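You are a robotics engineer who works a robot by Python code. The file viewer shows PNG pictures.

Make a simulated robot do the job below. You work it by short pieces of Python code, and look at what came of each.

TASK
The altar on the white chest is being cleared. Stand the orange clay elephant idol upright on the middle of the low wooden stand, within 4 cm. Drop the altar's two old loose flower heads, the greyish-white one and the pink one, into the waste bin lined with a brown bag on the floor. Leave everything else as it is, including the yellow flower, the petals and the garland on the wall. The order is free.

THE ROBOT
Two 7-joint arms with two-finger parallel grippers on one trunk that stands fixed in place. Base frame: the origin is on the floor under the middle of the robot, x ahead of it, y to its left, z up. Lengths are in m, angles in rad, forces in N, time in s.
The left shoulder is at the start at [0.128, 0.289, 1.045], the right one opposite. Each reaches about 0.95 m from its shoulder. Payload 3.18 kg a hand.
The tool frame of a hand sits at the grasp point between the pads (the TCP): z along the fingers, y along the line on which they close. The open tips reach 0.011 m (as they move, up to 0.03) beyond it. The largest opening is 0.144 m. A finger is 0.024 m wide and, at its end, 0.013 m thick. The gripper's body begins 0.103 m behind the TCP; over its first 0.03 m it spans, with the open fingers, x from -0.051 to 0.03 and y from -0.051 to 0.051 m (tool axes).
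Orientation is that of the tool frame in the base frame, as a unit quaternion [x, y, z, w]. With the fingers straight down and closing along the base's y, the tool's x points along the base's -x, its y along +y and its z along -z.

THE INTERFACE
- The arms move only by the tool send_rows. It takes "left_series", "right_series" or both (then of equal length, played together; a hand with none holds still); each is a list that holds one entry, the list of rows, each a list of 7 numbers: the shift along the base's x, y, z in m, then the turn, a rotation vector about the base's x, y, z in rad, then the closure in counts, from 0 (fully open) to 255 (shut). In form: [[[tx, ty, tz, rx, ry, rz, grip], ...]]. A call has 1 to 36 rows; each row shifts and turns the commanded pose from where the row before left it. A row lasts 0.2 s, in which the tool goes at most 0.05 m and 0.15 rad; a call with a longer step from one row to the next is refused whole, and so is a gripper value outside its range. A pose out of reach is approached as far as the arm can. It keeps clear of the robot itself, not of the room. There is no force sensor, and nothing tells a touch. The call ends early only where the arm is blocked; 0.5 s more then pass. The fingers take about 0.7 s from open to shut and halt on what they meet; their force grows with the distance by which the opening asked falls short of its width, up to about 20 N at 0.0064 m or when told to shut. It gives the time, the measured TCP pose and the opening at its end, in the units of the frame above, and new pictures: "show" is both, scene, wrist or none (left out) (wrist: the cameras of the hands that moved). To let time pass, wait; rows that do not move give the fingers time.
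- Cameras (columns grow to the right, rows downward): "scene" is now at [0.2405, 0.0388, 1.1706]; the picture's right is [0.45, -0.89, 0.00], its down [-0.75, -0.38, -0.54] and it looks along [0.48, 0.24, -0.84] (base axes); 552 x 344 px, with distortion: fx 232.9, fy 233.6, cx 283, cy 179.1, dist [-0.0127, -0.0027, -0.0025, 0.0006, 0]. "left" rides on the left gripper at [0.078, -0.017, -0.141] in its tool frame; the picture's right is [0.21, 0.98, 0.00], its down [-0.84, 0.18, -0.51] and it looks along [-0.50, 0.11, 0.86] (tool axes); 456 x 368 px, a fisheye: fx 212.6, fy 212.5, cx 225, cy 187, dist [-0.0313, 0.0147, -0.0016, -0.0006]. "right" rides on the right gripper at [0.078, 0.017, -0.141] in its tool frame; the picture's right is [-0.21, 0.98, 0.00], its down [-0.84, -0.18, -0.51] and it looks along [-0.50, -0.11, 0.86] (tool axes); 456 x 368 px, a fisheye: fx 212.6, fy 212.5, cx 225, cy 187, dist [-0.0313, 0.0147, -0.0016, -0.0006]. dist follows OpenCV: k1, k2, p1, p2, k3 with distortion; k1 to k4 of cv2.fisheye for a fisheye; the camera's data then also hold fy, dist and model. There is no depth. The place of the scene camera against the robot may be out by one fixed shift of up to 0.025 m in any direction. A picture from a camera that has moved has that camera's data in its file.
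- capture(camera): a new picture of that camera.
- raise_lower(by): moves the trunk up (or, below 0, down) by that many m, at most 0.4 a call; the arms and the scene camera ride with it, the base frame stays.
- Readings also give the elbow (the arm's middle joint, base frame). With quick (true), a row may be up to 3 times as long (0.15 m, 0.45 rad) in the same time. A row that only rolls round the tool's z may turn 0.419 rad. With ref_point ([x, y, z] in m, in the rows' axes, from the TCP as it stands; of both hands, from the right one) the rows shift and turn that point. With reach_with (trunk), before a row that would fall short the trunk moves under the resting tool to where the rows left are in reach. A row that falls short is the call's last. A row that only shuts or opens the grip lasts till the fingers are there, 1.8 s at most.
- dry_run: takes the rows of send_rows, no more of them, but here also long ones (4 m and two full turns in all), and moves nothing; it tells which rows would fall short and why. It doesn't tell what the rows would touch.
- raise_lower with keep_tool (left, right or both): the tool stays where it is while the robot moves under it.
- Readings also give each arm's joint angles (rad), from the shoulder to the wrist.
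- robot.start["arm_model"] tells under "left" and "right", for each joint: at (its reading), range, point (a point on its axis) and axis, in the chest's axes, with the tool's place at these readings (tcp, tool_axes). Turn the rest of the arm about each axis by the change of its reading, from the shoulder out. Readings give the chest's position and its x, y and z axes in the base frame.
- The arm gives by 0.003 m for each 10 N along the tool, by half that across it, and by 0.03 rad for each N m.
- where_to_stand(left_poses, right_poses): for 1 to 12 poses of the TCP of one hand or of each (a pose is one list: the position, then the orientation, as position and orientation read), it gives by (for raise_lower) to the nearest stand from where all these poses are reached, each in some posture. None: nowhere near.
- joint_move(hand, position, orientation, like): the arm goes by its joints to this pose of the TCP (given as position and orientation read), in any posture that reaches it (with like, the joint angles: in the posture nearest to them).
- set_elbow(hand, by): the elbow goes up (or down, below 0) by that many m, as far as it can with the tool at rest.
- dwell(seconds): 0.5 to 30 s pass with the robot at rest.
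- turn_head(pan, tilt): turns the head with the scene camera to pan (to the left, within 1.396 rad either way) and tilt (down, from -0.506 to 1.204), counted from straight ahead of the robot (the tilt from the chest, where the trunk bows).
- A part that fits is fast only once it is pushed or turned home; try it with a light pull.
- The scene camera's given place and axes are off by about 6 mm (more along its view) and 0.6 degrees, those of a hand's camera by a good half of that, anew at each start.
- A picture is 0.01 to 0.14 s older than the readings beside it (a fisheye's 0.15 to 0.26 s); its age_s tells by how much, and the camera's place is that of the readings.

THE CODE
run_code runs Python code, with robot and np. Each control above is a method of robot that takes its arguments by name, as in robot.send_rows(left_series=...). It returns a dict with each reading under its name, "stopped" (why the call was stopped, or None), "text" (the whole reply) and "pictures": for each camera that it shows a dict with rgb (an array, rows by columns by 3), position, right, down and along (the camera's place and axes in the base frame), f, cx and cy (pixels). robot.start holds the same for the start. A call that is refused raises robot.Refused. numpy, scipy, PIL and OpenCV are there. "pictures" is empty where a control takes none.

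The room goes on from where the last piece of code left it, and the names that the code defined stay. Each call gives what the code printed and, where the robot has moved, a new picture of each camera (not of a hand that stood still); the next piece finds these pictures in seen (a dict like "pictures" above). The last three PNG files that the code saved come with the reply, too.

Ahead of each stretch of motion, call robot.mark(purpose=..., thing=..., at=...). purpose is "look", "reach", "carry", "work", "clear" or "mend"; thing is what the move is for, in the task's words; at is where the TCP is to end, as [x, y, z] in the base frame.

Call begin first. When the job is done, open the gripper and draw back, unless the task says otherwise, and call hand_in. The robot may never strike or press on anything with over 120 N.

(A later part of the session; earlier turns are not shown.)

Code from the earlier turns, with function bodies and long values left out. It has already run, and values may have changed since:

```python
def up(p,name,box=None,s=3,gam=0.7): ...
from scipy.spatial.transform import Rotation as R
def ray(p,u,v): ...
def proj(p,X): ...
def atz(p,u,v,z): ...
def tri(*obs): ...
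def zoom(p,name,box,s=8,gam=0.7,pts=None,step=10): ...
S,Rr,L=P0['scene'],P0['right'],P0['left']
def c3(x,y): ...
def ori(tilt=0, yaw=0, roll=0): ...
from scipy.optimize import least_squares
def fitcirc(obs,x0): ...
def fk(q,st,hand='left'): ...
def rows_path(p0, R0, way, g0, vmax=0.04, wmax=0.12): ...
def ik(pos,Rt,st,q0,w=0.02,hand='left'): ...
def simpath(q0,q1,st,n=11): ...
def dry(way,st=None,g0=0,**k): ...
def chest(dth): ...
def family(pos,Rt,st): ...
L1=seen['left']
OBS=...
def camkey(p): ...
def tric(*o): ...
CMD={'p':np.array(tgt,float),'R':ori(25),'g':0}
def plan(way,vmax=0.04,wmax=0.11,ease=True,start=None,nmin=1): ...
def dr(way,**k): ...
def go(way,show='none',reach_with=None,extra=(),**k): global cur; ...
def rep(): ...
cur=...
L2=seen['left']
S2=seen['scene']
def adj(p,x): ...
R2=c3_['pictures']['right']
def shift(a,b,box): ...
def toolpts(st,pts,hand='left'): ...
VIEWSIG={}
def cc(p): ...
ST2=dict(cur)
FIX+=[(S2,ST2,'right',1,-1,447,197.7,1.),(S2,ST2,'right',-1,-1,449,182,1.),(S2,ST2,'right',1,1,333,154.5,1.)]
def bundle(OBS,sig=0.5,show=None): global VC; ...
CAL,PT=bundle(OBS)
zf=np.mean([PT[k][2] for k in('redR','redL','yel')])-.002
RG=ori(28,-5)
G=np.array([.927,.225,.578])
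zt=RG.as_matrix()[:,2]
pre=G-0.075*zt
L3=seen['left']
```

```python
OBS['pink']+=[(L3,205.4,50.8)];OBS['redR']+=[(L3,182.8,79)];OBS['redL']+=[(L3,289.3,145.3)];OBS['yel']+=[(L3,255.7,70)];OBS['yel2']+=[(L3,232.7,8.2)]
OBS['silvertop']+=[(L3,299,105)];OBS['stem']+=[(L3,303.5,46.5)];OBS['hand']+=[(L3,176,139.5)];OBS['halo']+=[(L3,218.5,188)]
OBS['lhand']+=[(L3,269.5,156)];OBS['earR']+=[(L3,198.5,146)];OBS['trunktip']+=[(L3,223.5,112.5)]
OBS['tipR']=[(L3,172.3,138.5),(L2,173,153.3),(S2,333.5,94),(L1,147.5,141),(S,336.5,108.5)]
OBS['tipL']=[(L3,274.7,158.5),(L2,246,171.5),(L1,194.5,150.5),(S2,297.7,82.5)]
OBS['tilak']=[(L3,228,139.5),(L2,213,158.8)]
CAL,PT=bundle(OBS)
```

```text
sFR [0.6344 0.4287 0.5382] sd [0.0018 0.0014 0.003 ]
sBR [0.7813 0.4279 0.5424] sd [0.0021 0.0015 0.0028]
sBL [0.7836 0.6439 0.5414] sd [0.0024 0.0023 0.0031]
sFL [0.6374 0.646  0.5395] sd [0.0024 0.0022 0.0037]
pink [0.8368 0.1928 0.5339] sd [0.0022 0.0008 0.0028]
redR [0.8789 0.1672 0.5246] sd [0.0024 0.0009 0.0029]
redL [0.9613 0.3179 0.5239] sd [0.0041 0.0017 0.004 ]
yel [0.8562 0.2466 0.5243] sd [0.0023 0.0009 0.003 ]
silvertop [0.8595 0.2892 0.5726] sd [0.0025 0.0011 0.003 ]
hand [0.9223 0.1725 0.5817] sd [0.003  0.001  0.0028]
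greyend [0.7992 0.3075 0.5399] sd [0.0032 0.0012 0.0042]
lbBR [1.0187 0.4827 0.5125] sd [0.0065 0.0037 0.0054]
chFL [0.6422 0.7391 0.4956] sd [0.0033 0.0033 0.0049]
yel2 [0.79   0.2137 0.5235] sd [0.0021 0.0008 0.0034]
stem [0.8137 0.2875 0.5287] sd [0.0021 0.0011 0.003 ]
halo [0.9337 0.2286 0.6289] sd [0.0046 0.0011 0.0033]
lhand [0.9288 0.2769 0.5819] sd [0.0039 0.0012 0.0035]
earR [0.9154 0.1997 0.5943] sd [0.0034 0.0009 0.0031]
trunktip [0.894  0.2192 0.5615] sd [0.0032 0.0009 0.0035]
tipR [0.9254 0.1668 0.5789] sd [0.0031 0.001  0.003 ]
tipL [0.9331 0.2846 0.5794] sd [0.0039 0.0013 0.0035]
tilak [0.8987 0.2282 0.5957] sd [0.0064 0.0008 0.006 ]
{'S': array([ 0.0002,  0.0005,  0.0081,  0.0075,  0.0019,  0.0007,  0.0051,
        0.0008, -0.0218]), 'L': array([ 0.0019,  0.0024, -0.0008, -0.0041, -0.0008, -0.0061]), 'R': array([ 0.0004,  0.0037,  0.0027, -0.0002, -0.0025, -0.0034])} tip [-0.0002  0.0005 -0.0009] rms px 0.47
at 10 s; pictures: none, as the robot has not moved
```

```python
G=np.array([.930,.226,.576])
go([(G,RG,0)],vmax=.022,show='wrist')
L4=cur['pictures']['left'];ST4=dict(cur)
zoom(L4,'a.png',(90,90,360,270),5,gam=.6)
```

```text
stopped: None
time_s: 11.9
left_position: [0.9305, 0.2238, 0.5758]
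left_orientation: [0.043, 0.97, -0.01, 0.24]
left_grip_width: 0.1439
left_joint angles: [1.646, -0.148, 0.093, 1.051, 2.491, 1.7, 2.534]
left_elbow: [0.4864, 0.2388, 0.7191]
right_position: [0.5714, -0.0038, 0.7729]
left joints allow a turn about the tool's z of: [5.76, -0.524]
trunk travel left (down, up): [-0.027, 0.342]
chest position: [0.1796, 0.0003, 0.9459]
err [ 0.0005 -0.0022 -0.0002] [ 0.002  0.004 -0.001]
at 12 s; pictures: scene, left, a.png
```

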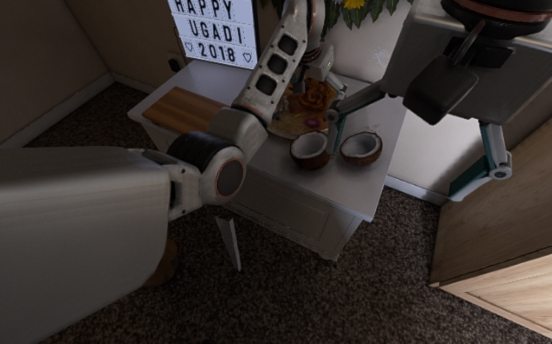

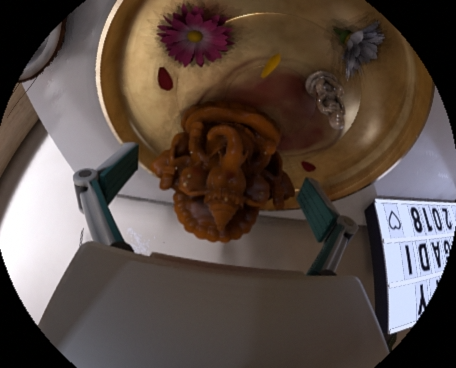

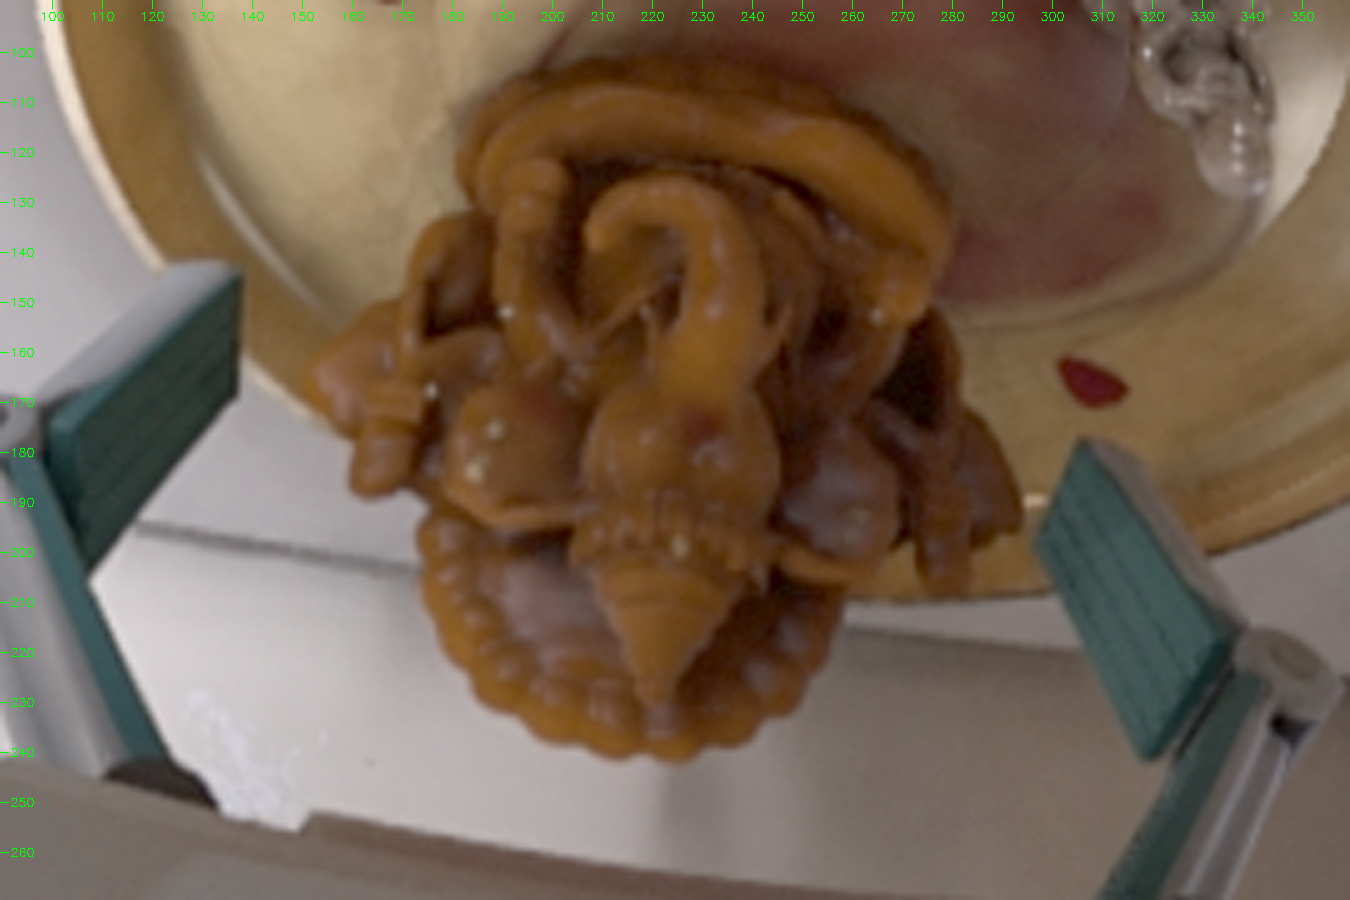

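```python
L4=seen['left']
OBS['tipR']+=[(L4,150.3,164.5)];OBS['tipL']+=[(L4,294,194)];OBS['redL']+=[(L4,308,166)];OBS['tilak']+=[(L4,229,174.5)];OBS['halo']+=[(L4,219,241)]
zoom(L4,'a.png',(145,0,295,100),8,gam=.65)
zoom(L4,'b.png',(295,10,405,140),8,gam=.7)
for k in('tipR','tipL'):
    X=tric(*[o for o in OBS[k]])[0];print(k,X,R.from_quat(cur['left_orientation']).inv().apply(X-cur['left_position']).round(4))
```

```text
tipR [0.925  0.1669 0.5788] [-0.001  -0.0572 -0.0029]
tipL [0.9356 0.2846 0.5761] [ 0.0001  0.061  -0.0003]
at 12 s; pictures: a.png, b.png
```

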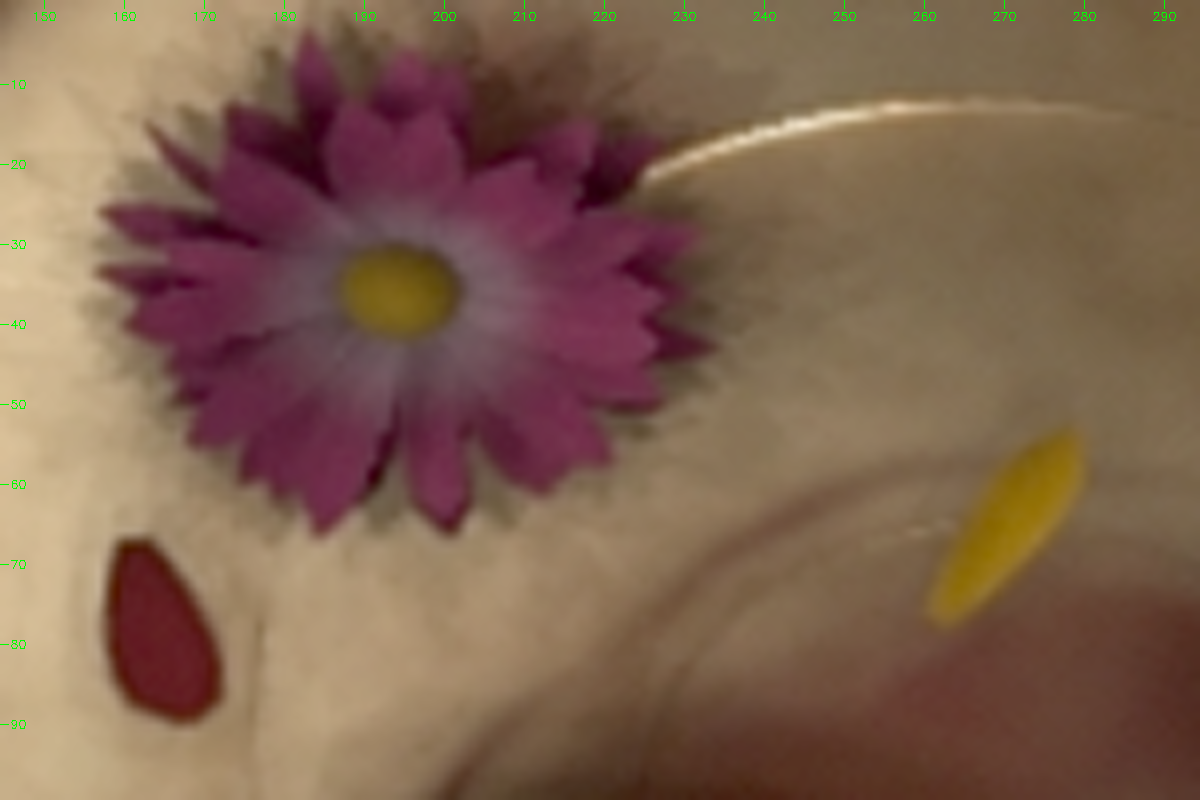

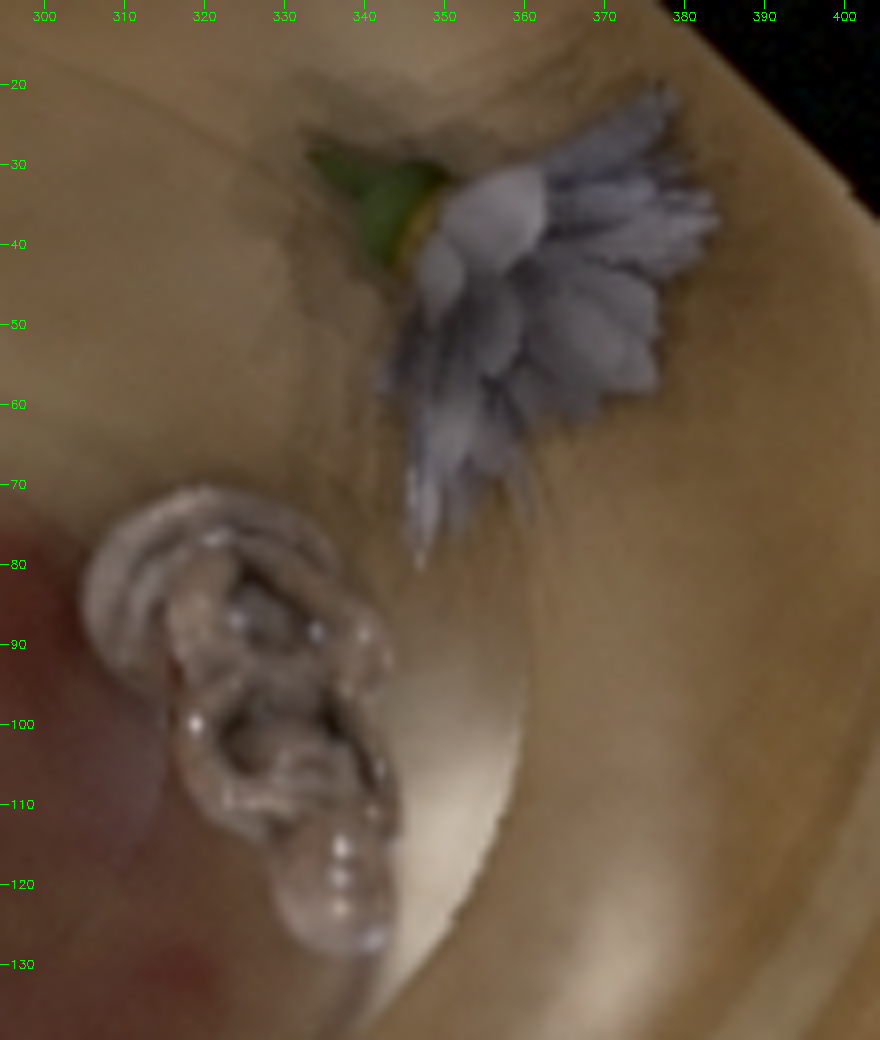

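```python
robot.mark(purpose='reach',thing='orange clay elephant idol',at=[.930,.228,.576])
cur=robot.send_rows(left_series=[[[0,.002,0,0,0,0,30],[0,0,0,0,0,0,60],[0,0,0,0,0,0,90],[0,0,0,0,0,0,100]]],show='wrist')
CMD['p']=CMD['p']+[0,.002,0];CMD['g']=100;rep()
L5=cur['pictures']['left'];ST5=dict(cur)
zoom(L5,'a.png',(90,90,360,270),5,gam=.6)
if .108<cur['left_grip_width']<.125:
    robot.mark(purpose='carry',thing='orange clay elephant idol',at=[.709,.537,.595])
    go([(CMD['p']+[-.004,0,.025],RG,100),(CMD['p']+[-.02,.005,.075],RG,100)],vmax=.02)
```

```text
stopped: None
time_s: 12.9
left_position: [0.9297, 0.2273, 0.577]
left_orientation: [0.043, 0.969, -0.01, 0.241]
left_grip_width: 0.1188
left_joint angles: [1.644, -0.145, 0.094, 1.058, 2.492, 1.703, 2.529]
left_elbow: [0.4817, 0.2401, 0.7169]
right_position: [0.5714, -0.0038, 0.7727]
left joints allow a turn about the tool's z of: [5.76, -0.524]
trunk travel left (down, up): [-0.027, 0.342]
chest position: [0.1795, 0.0003, 0.9459]
err [-0.0003 -0.0007  0.001 ] [ 0.001  0.001 -0.001]
stopped: None
time_s: 14.7
left_position: [0.9107, 0.2315, 0.6509]
left_orientation: [0.041, 0.969, -0.01, 0.242]
left_grip_width: 0.0872
left_joint angles: [1.66, -0.096, 0.003, 1.25, 2.429, 2.004, 2.431]
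left_elbow: [0.4921, 0.2577, 0.7239]
right_position: [0.5714, -0.0038, 0.7728]
left joints allow a turn about the tool's z of: [5.76, -0.698]
trunk travel left (down, up): [-0.027, 0.342]
chest position: [0.1789, -0.0012, 0.9464]
err [ 0.0007 -0.0015 -0.0001] [ 0.    -0.001  0.003]
at 15 s; pictures: scene, left, a.png
```

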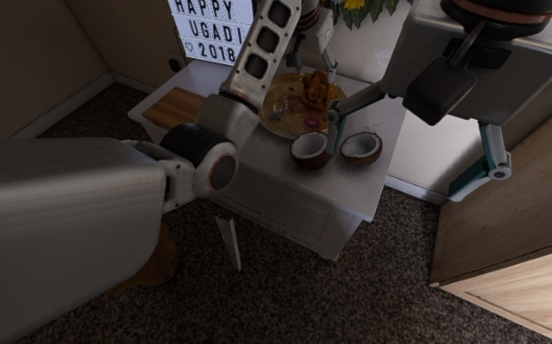

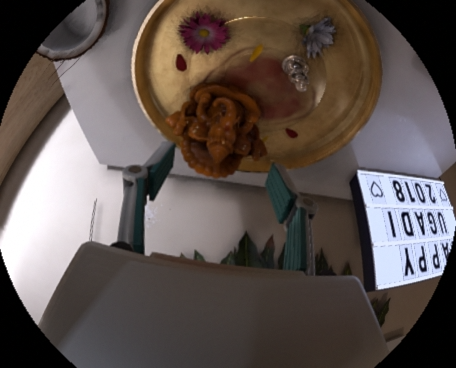

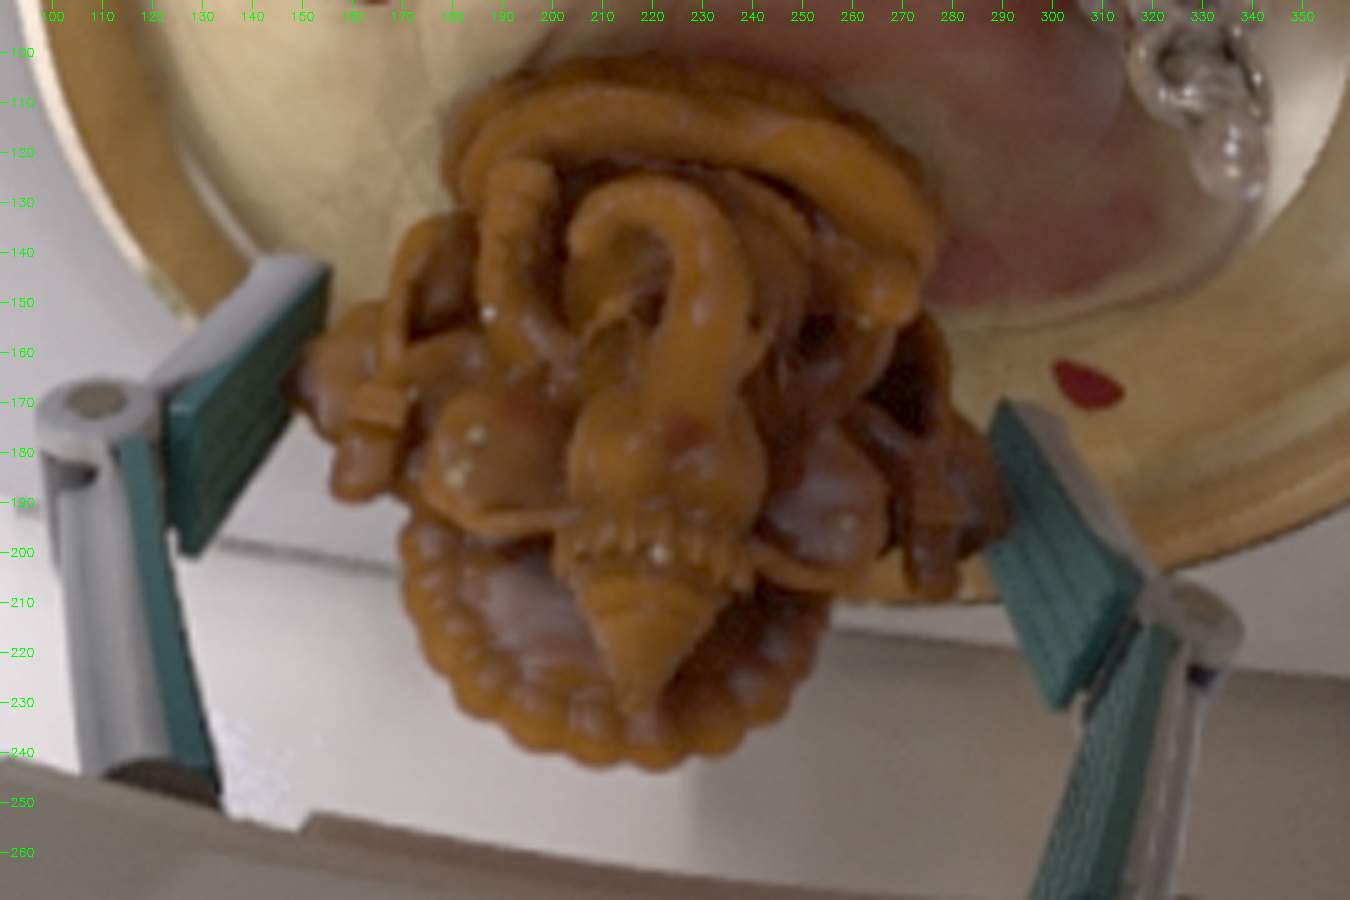

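```python
L6=seen['left'];S6=seen['scene'];ST6=dict(cur)
def on_plane_tool(p,st,u,v,y):
    o,d=ray(cc(p),u,v);Q=R.from_quat(st['left_orientation']).inv();o=Q.apply(o-st['left_position']);d=Q.apply(d)
    return (o+d*(y-o[1])/d[1]).round(4)
for nm,u,v,y in [('contactR',147,165,-.0594),('padR tip near',155.5,142.5,-.0594),('padR root near',127.5,171,-.0594),('padR root far',128.5,200.5,-.0594),('contactL',291.5,194,.0594),('padL tip near',289.5,169.5,.0594),('padL root near',314,208,.0594),('padL root far',300.5,231,.0594)]:
    print(nm,on_plane_tool(L5,ST5,u,v,y))
zoom(L6,'a.png',(150,70,290,190),9,gam=.6)
zoom(S6,'b.png',(255,55,355,145),11,gam=.6)
R3=robot.capture(camera='right')['pictures']['right'];R3['cam']='R'
zoom(R3,'c.png',(280,170,400,275),10)
```

```text
contactR [ 0.0019 -0.0594 -0.0029]
padR tip near [ 0.0135 -0.0594  0.0169]
padR root near [ 0.0163 -0.0594 -0.0414]
padR root far [-0.0051 -0.0594 -0.0413]
contactL [-0.0011  0.0594  0.0005]
padL tip near [0.0109 0.0594 0.0232]
padL root near [ 0.0132  0.0594 -0.0388]
padL root far [-0.0086  0.0594 -0.0374]
at 15 s; pictures: a.png, b.png, c.png
```

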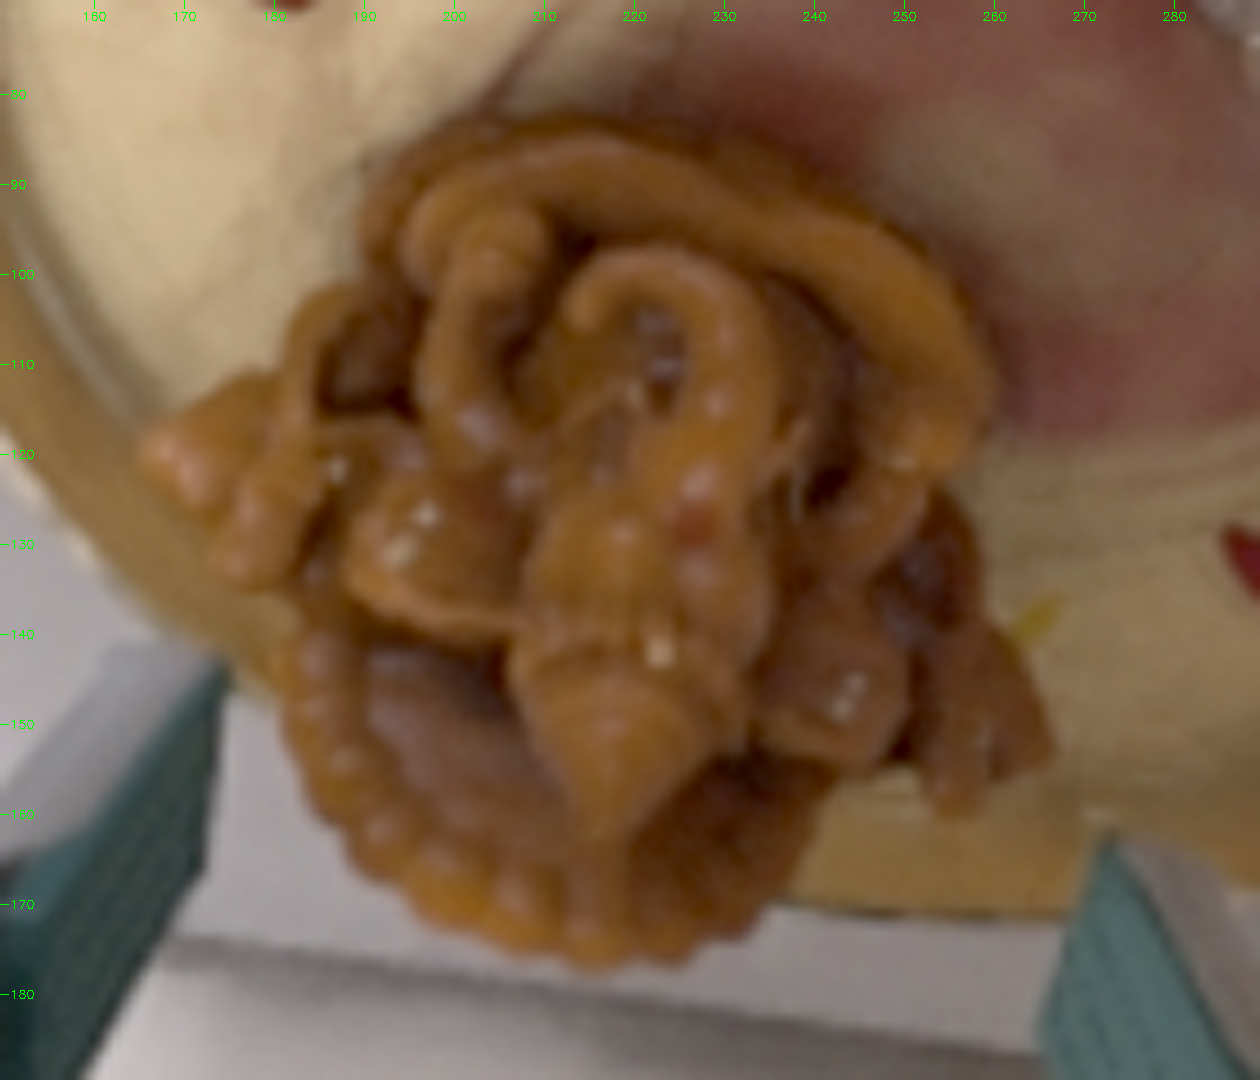

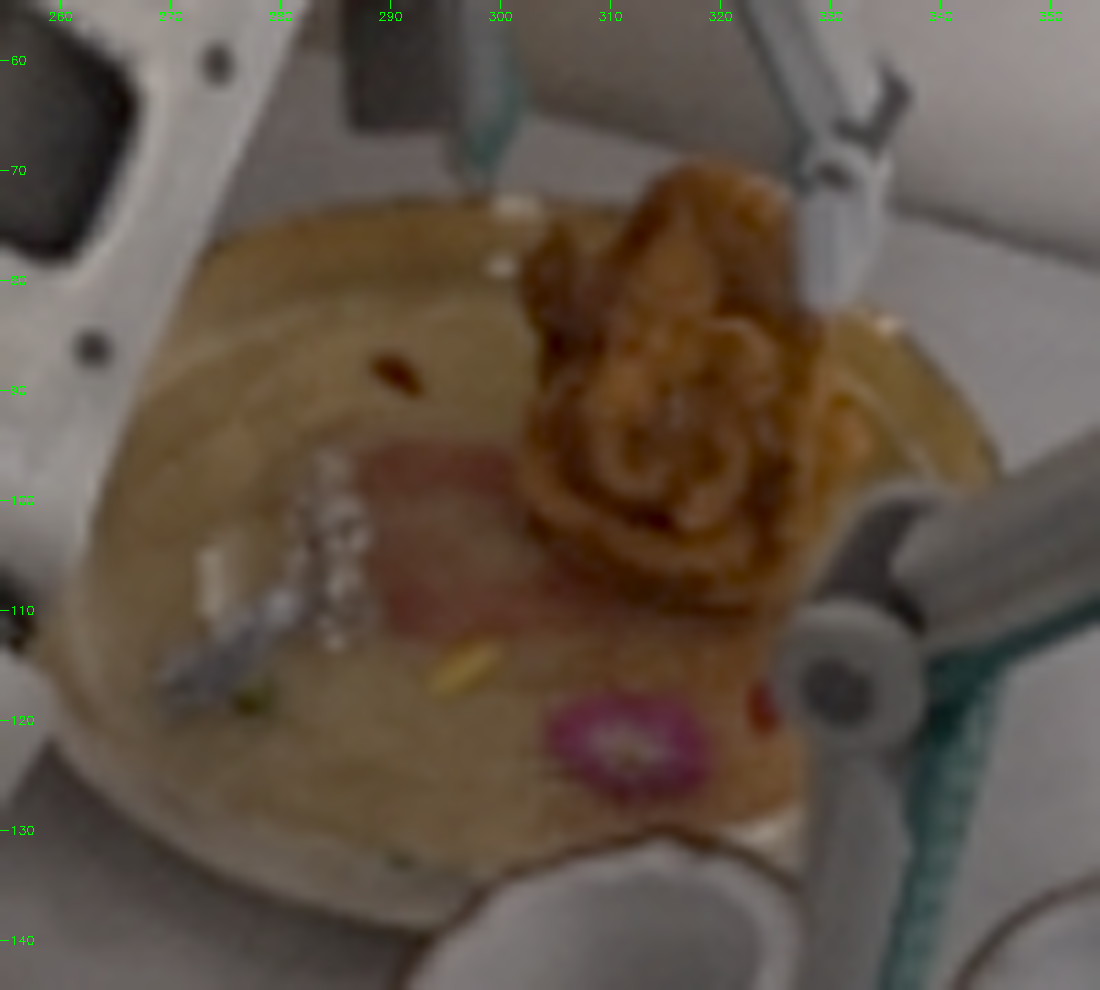

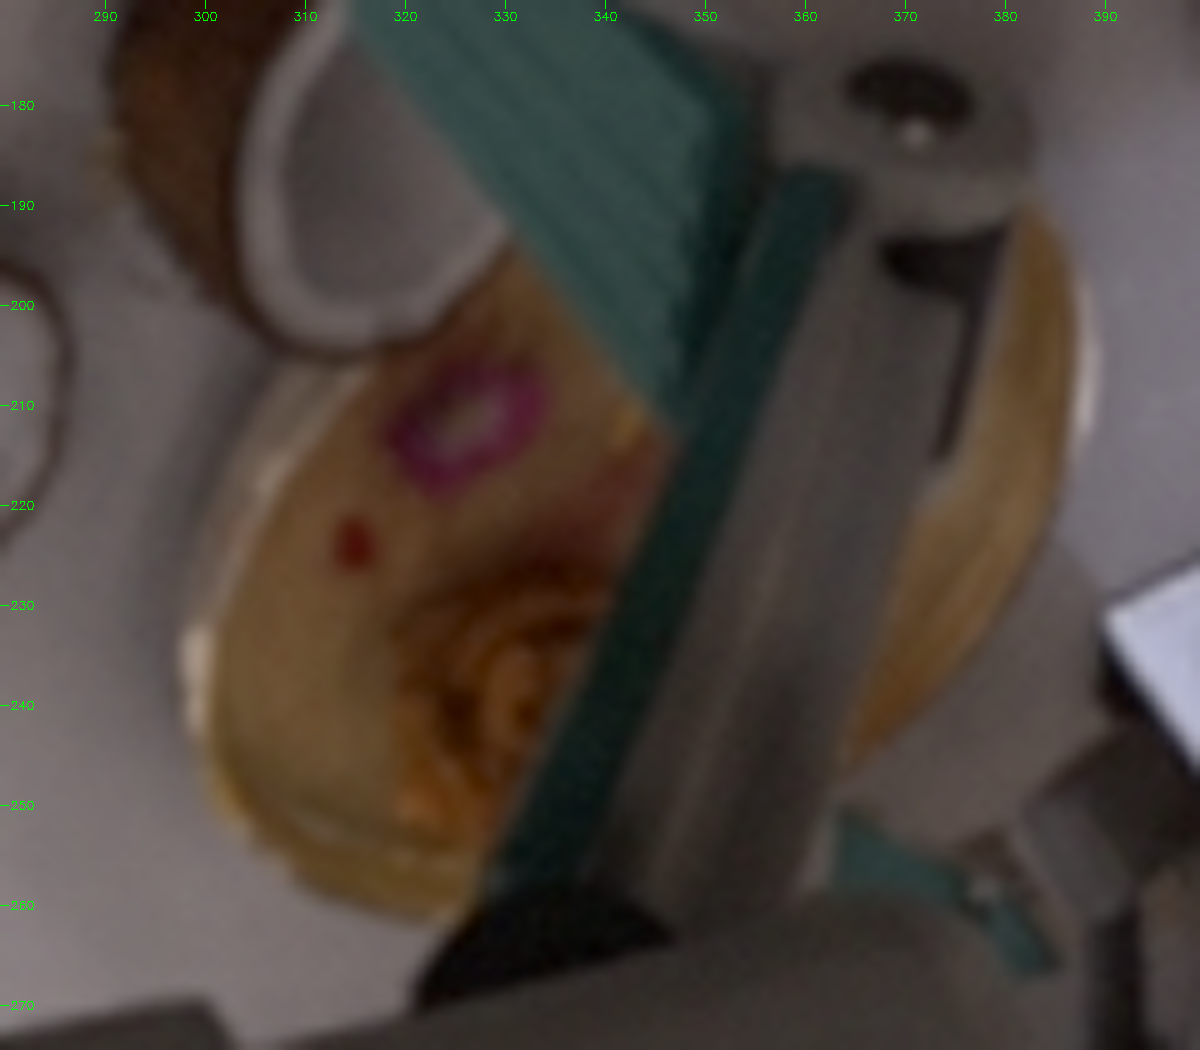

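```python
print('tipR',tric((L6,164.7,120),(S6,334,94.5)),'tipL',tric((L6,266.7,153),(S6,301.8,80)))
print('halo',tric((L6,214,177),(S6,319,69.5)),'tilak',atz(cc(L6),226.3,128,.5957))
OBS['crown']=[(L4,220,230.5),(L3,222,175),(L2,208.5,183.5)]
OBS['tusk']=[(L4,206.5,158.5),(L3,213.3,132.5)]
OBS['maceR']=[(L4,165.5,185),(L3,184,149),(L2,182.5,162)]
OBS['maceL']=[(L4,278.5,205.5),(L3,263,163.5),(L2,236.5,174.5)]
OBS['pink']+=[(L4,194.5,36),(L6,None,None)][:1];OBS['redR']+=[(L4,164.7,78.5)];OBS['yel']+=[(L4,270.3,65.5)];OBS['silvertop']+=[(L4,337,123)]
OBS['stem']=[o for o in OBS['stem']]+[(L4,343.5,35.5)]
OBS['trunktip']+=[(L4,222,127.5)]
CAL,PT=bundle(OBS)
q=np.array(cur['left_joint angles'])
for q4 in (0.035,.2,.35,.5,.7,1.0):
    qq=q.copy();qq[3]=q4;pts=fk(qq,cur)[2];print(q4,np.linalg.norm(pts[5]-pts[1]).round(3),pts[1].round(3))
def oriD(tilt,yaw): return ori(tilt,yaw,0)*R.from_euler('z',90,degrees=True)
print(oriD(15,-15).as_matrix().round(2))
for t in (0,4,8,12,16):
    print(t,robot.where_to_stand(left_poses=[[.925,.222,.60]+list(oriD(t,-15).as_quat())])['text'],'|',dr([([.90,.228,.68],oriD(t+8,-15),100),([.925,.222,.60],oriD(t,-15),100)]))
```

```text
tipR (array([0.9192, 0.1637, 0.5821]), [0.0002, 0.0002]) tipL (array([0.9755, 0.2861, 0.5564]), [0.0013, 0.0013])
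halo (array([0.9382, 0.2237, 0.6308]), [0.001, 0.001]) tilak [0.90818088 0.22836311 0.5957    ]
sFR [0.6347 0.4289 0.5363] sd [0.0018 0.0013 0.003 ]
sBR [0.7821 0.428  0.5401] sd [0.002  0.0014 0.0027]
sBL [0.7845 0.6446 0.5389] sd [0.0024 0.0022 0.003 ]
sFL [0.6377 0.6465 0.5376] sd [0.0023 0.0022 0.0037]
pink [0.8384 0.1921 0.5306] sd [0.0018 0.0007 0.0025]
redR [0.88   0.1664 0.5217] sd [0.002  0.0008 0.0025]
redL [0.9619 0.3174 0.5214] sd [0.0032 0.0014 0.0031]
yel [0.857  0.246  0.5217] sd [0.0019 0.0008 0.0027]
silvertop [0.8633 0.2897 0.5666] sd [0.0019 0.001  0.0024]
hand [0.9235 0.1717 0.5793] sd [0.0028 0.0009 0.0027]
greyend [0.8    0.3073 0.5375] sd [0.0032 0.0012 0.0041]
lbBR [1.021  0.4832 0.5088] sd [0.0063 0.0035 0.0053]
chFL [0.6426 0.7398 0.4935] sd [0.0033 0.0032 0.0049]
yel2 [0.7907 0.2132 0.5208] sd [0.0018 0.0008 0.0032]
stem [0.8153 0.2878 0.5253] sd [0.0017 0.0009 0.0025]
halo [0.9397 0.228  0.6236] sd [0.0026 0.0007 0.0021]
lhand [0.9309 0.2766 0.5788] sd [0.0037 0.0011 0.0034]
earR [0.9171 0.1989 0.5915] sd [0.0032 0.0008 0.003 ]
trunktip [0.8957 0.2186 0.5575] sd [0.0031 0.0007 0.0035]
tipR [0.9281 0.1655 0.5746] sd [0.0025 0.001  0.0025]
tipL [0.9316 0.2835 0.5797] sd [0.0028 0.0011 0.0026]
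tilak [0.9012 0.2276 0.5923] sd [0.0034 0.0007 0.0031]
crown [0.9172 0.227  0.6236] sd [0.0028 0.0007 0.0022]
tusk [0.9139 0.2109 0.572 ] sd [0.0044 0.0008 0.0041]
maceR [0.9211 0.1846 0.5946] sd [0.0032 0.001  0.0027]
maceL [0.9236 0.2671 0.5967] sd [0.0031 0.001  0.0026]
{'S': array([ 0.0001,  0.0004,  0.0083,  0.0048,  0.0029,  0.0023,  0.0057,
        0.0015, -0.0215]), 'L': array([ 0.0022,  0.0026, -0.0003, -0.0021, -0.0017, -0.007 ]), 'R': array([ 0.0007,  0.0037,  0.0031,  0.0009, -0.0041, -0.0033])} tip [-0.0002  0.0005 -0.0005] rms px 0.48
0.035 0.701 [0.193 0.287 0.932]
0.2 0.703 [0.193 0.287 0.932]
0.35 0.7 [0.193 0.287 0.932]
0.5 0.694 [0.193 0.287 0.932]
0.7 0.679 [0.193 0.287 0.932]
1.0 0.644 [0.193 0.287 0.932]
[[ 0.26  0.93  0.25]
 [ 0.97 -0.25 -0.07]
 [ 0.    0.26 -0.97]]
0 by: None | (30, 'left hand would fall short: row 28, 29, 30 (row 28: the arm is stretched; short by 0.013 m and 0.017 rad; no clear posture reaches the last pose from here; it does with the tool turned by [0.262, -0.454, 0.0] rad about the base axes; with reach_with the robot looks for a place from which the rows are in reach)')
4 by: None | (30, 'left hand would fall short: row 29, 30 (row 29: the arm is stretched; short by 0.015 m and 0.017 rad; no clear posture reaches the last pose from here; it does with the tool turned by [0.262, -0.454, 0.017] rad about the base axes; with reach_with the robot looks for a place from which the rows are in reach)')
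8 by: None | (30, 'left hand would fall short: row 30 (row 30: the arm is stretched; short by 0.003 m and 0.0 rad; no clear posture reaches the last pose from here; it does with the tool turned by [-0.07, -0.244, 0.0] rad about the base axes; with reach_with the robot looks for a place from which the rows are in reach)')
12 by: None | (30, 'every row is in reach')
16 by: None | (30, 'every row is in reach')
at 15 s; pictures: scene
```

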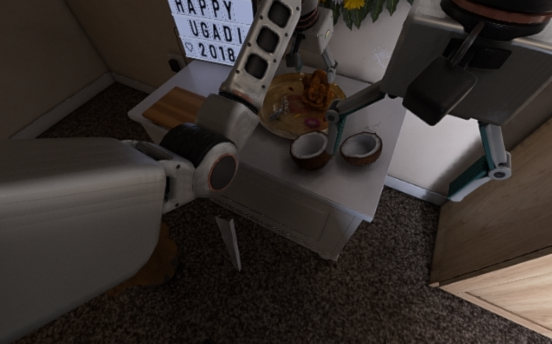

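```python
new={'tipR':(164.7,120),'tipL':(266.7,153),'maceR':(177,131.5),'maceL':(256,157),'crown':(216.3,163),'tilak':(226.3,128),'trunktip':(222,100),'halo':(214,177)}
A=[];B=[]
for k,(u,v) in new.items():
    X=atz(cc(L6),u,v,PT[k][2]);print(k,PT[k].round(3),X.round(3));A.append(PT[k][:2]);B.append(X[:2])
A=np.array(A);B=np.array(B);a=A-A.mean(0);b=B-B.mean(0)
ang=np.degrees(np.arctan2((a[:,0]*b[:,1]-a[:,1]*b[:,0]).sum(),(a*b).sum()));print(ang,B.mean(0)-A.mean(0))
for yaw in(-15,):
  for t in (12,14):
    print(dr([([.905,.228,.69],ori(20,-10,30),80),([.912,.228,.68],oriD(t,yaw),80),([.93,.222,.595],oriD(t,yaw),80)],wmax=.13))
```

```text
tipR [0.928 0.165 0.575] [0.926 0.161 0.575]
tipL [0.932 0.283 0.58 ] [0.951 0.278 0.58 ]
maceR [0.921 0.185 0.595] [0.922 0.18  0.595]
maceL [0.924 0.267 0.597] [0.941 0.264 0.597]
crown [0.917 0.227 0.624] [0.927 0.224 0.624]
tilak [0.901 0.228 0.592] [0.911 0.228 0.592]
trunktip [0.896 0.219 0.558] [0.904 0.22  0.558]
halo [0.94  0.228 0.624] [0.95  0.223 0.624]
-10.41523719181376 [ 0.00933132 -0.00300704]
(21, 'every row is in reach')
(21, 'every row is in reach')
at 15 s; pictures: scene
```

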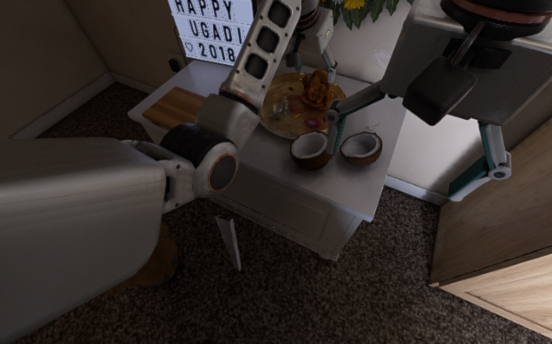

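```python
RD=oriD(12,-12.5);GD=np.array([.931,.223,.597]);pre=GD-.082*RD.as_matrix()[:,2];print(pre)
way=[([.907,.230,.685],ori(22,-8,22),85),(pre,RD,75)]
print(dr(way+[(GD,RD,75)],wmax=.13))
robot.mark(purpose='mend',thing='orange clay elephant idol',at=[float(x) for x in GD])
go(way,wmax=.128)
```

```text
[0.91435537 0.22669003 0.6772081 ]
(20, 'every row is in reach')
stopped: None
time_s: 18.0
left_position: [0.9143, 0.2245, 0.6795]
left_orientation: [0.774, 0.624, 0.067, 0.082]
left_grip_width: 0.1011
left_joint angles: [1.976, -0.045, -0.098, 0.77, 2.484, 2.175, 0.709]
left_elbow: [0.5435, 0.2681, 0.8253]
right_position: [0.5713, -0.0037, 0.7728]
left joints allow a turn about the tool's z of: [3.84, -2.443]
trunk travel left (down, up): [-0.027, 0.342]
chest position: [0.1789, -0.0012, 0.9466]
err [-0.0001 -0.0022  0.0023] [ 0.001 -0.003  0.005]
at 18 s; pictures: scene, left
```

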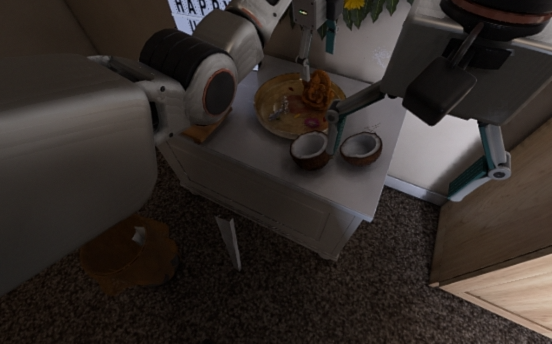

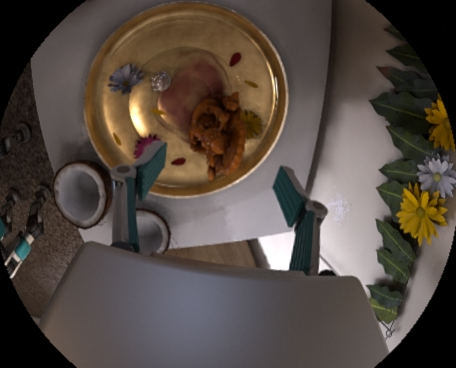

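```python
L7=seen['left'];S7=seen['scene'];ST7=dict(cur)
zoom(L7,'a.png',(175,75,280,190),10,gam=.55)
zoom(L7,'b.png',(90,45,190,165),9,gam=.65)
```

```text
at 18 s; pictures: a.png, b.png
```

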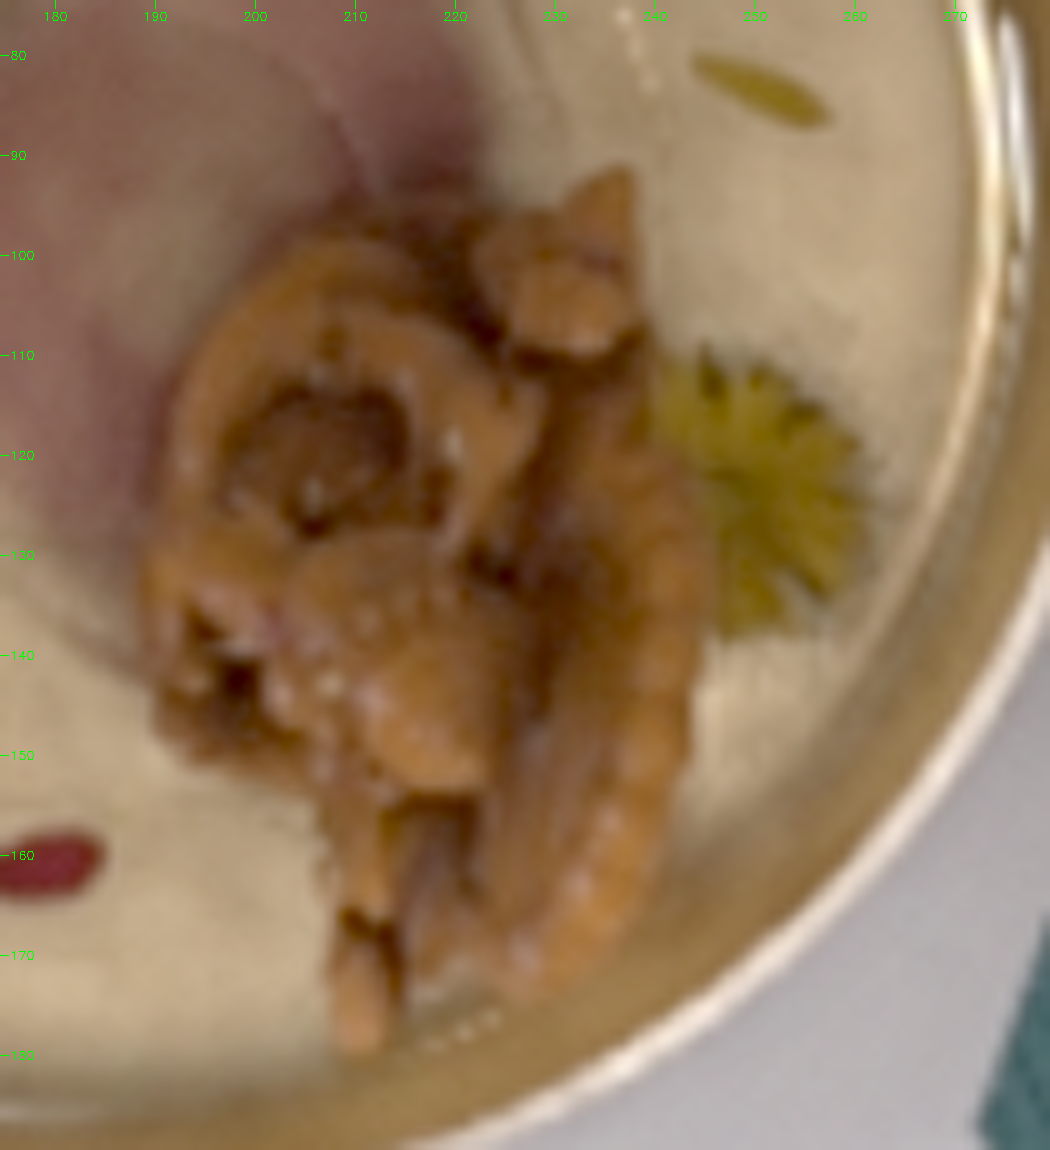

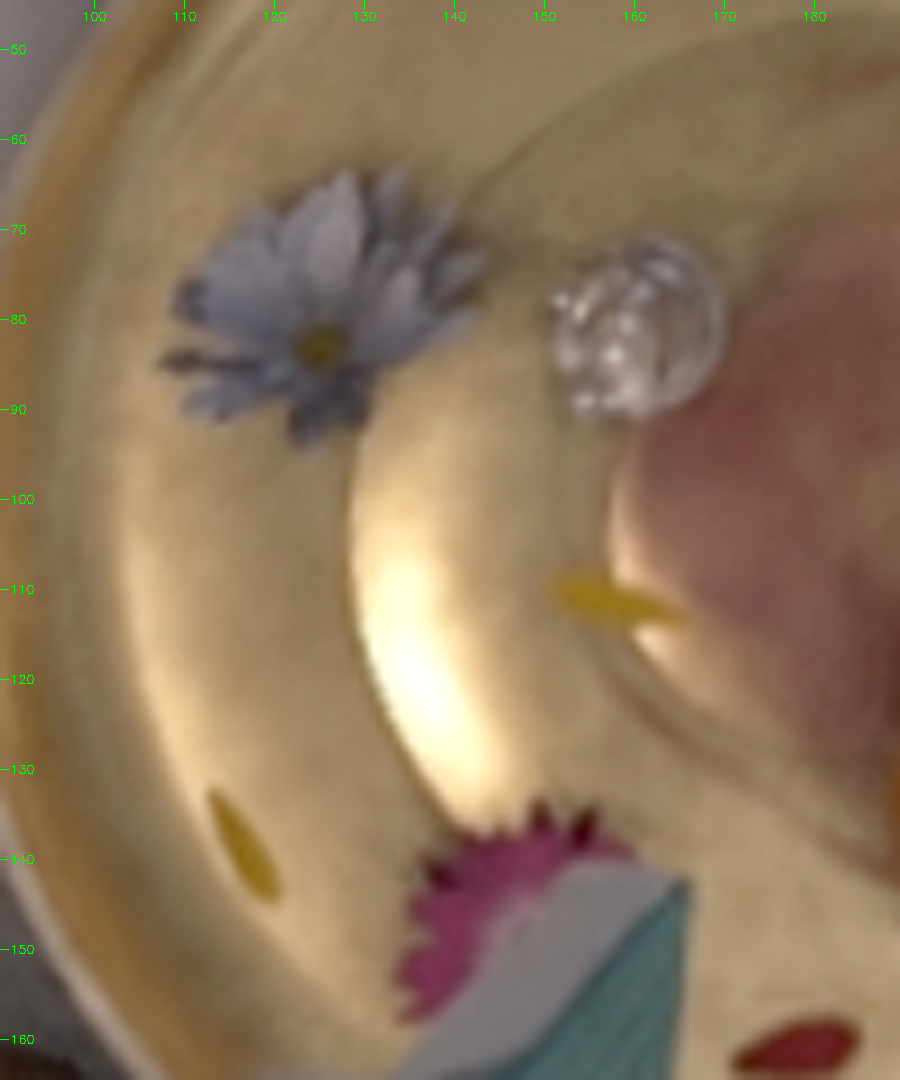

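```python
OBS['redR']+=[(L7,178,161),(L6,181,62.5)][:1];OBS['yel']+=[(L7,158.5,111.5)];OBS['yel2']+=[(L7,116.7,138.5)]
OBS['tilak2']=[(L6,226.3,128),(L7,202.5,138)]
OBS['crown2']=[(L6,216.3,163),(L7,218.5,150)]
OBS['tipL2']=[(L6,266.7,153),(L7,237,91)]
OBS['maceL2']=[(L6,256,157),(L7,232,105.5)]
OBS['maceR2']=[(L6,177,131.5),(L7,210.5,176)]
OBS['halo2']=[(L6,214,176),(L7,237,157)]
CAL,PT=bundle(OBS,show=['redR','yel','yel2','redL','tilak2','crown2','tipL2','maceL2','maceR2','halo2','pink','stem','sFR','sBR','sBL','sFL'])
Mi=RD.inv()
for k in ('tilak2','crown2','tipL2','maceL2','maceR2','halo2'): print(k,Mi.apply(PT[k]-GD).round(4))
print('halo back edge',[ (atz(cc(L7),u,v,z).round(3),Mi.apply(atz(cc(L7),u,v,z)-GD).round(3)) for u,v,z in [(245.5,133,.61),(243,150,.622),(238,163,.622)]])
print('trunk front',[ (atz(cc(L7),u,v,z).round(3),Mi.apply(atz(cc(L7),u,v,z)-GD).round(3)) for u,v,z in [(192.5,135,.575),(188,134,.56)]])
print('yellow',atz(cc(L7),247,124,.53))
```

```text
sFR [0.6342 0.4298 0.5372] sd [0.0015 0.0013 0.0029]
sBR [0.7815 0.429  0.541 ] sd [0.0018 0.0014 0.0027]
sBL [0.7835 0.6452 0.5406] sd [0.0022 0.0022 0.003 ]
sFL [0.637  0.647  0.5393] sd [0.0021 0.0022 0.0036]
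pink [0.8381 0.1932 0.531 ] sd [0.0014 0.0007 0.0024]
redR [0.8789 0.1678 0.523 ] sd [0.0014 0.0008 0.0022]
redL [0.9615 0.3187 0.5219] sd [0.0029 0.0014 0.0031]
yel [0.857  0.2472 0.5215] sd [0.0012 0.0007 0.0022]
yel2 [0.7902 0.2144 0.5213] sd [0.0013 0.0007 0.0025]
stem [0.8149 0.2888 0.5258] sd [0.0013 0.0009 0.0024]
tilak2 [0.9102 0.2282 0.5946] sd [0.0012 0.0008 0.0024]
crown2 [0.9226 0.2249 0.6276] sd [0.0013 0.0009 0.0022]
tipL2 [0.9519 0.2781 0.5802] sd [0.0015 0.0008 0.0026]
maceL2 [0.9425 0.2639 0.5968] sd [0.0014 0.0008 0.0024]
maceR2 [0.9173 0.1818 0.6005] sd [0.0013 0.0011 0.0024]
halo2 [0.9396 0.2219 0.6314] sd [0.0014 0.0013 0.0022]
{'S': array([ 0.0003,  0.0004,  0.0082,  0.0045,  0.0001,  0.002 ,  0.0064,
        0.0006, -0.0208]), 'L': array([ 0.002 ,  0.003 , -0.0005, -0.0034,  0.0003, -0.0062]), 'R': array([ 0.0004,  0.0043,  0.0029,  0.0017, -0.0027, -0.0036])} tip [-0.0002  0.0002 -0.0016] rms px 0.5
tilak2 [ 0.0006 -0.0215 -0.0021]
crown2 [ 0.0001 -0.0021 -0.0317]
tipL2 [0.0583 0.0048 0.0182]
maceL2 [0.0424 0.0023 0.0007]
maceR2 [-0.0432 -0.0037 -0.0043]
halo2 [ 0.0008  0.0156 -0.0319]
halo back edge [(array([0.955, 0.236, 0.61 ]), array([ 0.018,  0.022, -0.009])), (array([0.949, 0.222, 0.622]), array([ 0.003,  0.023, -0.021])), (array([0.944, 0.207, 0.622]), array([-0.013,  0.021, -0.021]))]
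trunk front [(array([0.9  , 0.226, 0.575]), array([-0.004, -0.034,  0.015])), (array([0.895, 0.222, 0.56 ]), array([-0.008, -0.042,  0.029]))]
yellow [0.98186084 0.22201656 0.53      ]
at 18 s; pictures: none, as the robot has not moved
```

```python
G2=np.array([.927,.2235,.582])
robot.mark(purpose='mend',thing='orange clay elephant idol',at=[float(x) for x in G2])
way=[(G2-.05*RD.as_matrix()[:,2],RD,75),(G2,RD,75)]
print(dr(way,vmax=.025))
go(way,vmax=.025)
```

```text
(5, 'every row is in reach')
stopped: None
time_s: 19.5
left_position: [0.9266, 0.2226, 0.5833]
left_orientation: [0.774, 0.624, 0.067, 0.082]
left_grip_width: 0.1011
left_joint angles: [1.955, -0.108, 0.108, 0.522, 2.48, 1.785, 0.841]
left_elbow: [0.5363, 0.2512, 0.8202]
right_position: [0.5714, -0.0038, 0.7727]
left joints allow a turn about the tool's z of: [3.84, -2.269]
trunk travel left (down, up): [-0.027, 0.342]
chest position: [0.1778, 0.0001, 0.9476]
err [-0.0004 -0.0009  0.0013] [ 0.001 -0.003  0.005]
at 20 s; pictures: scene, left
```

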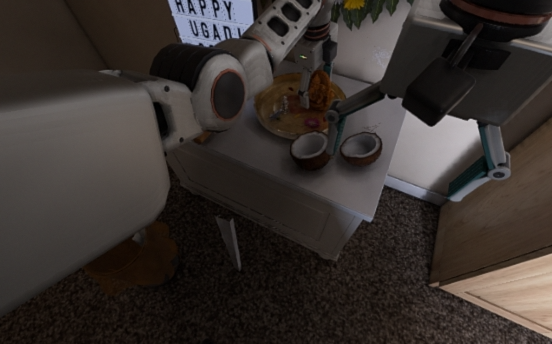

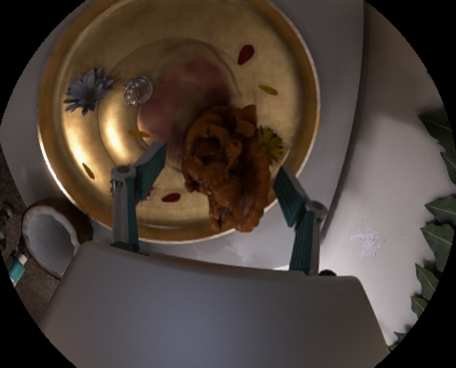

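```python
L8=seen['left'];ST8=dict(cur)
zoom(L8,'a.png',(110,80,340,280),5,gam=.55)
zoom(seen['scene'],'b.png',(255,45,355,145),10,gam=.6)
```

```text
at 20 s; pictures: a.png, b.png
```

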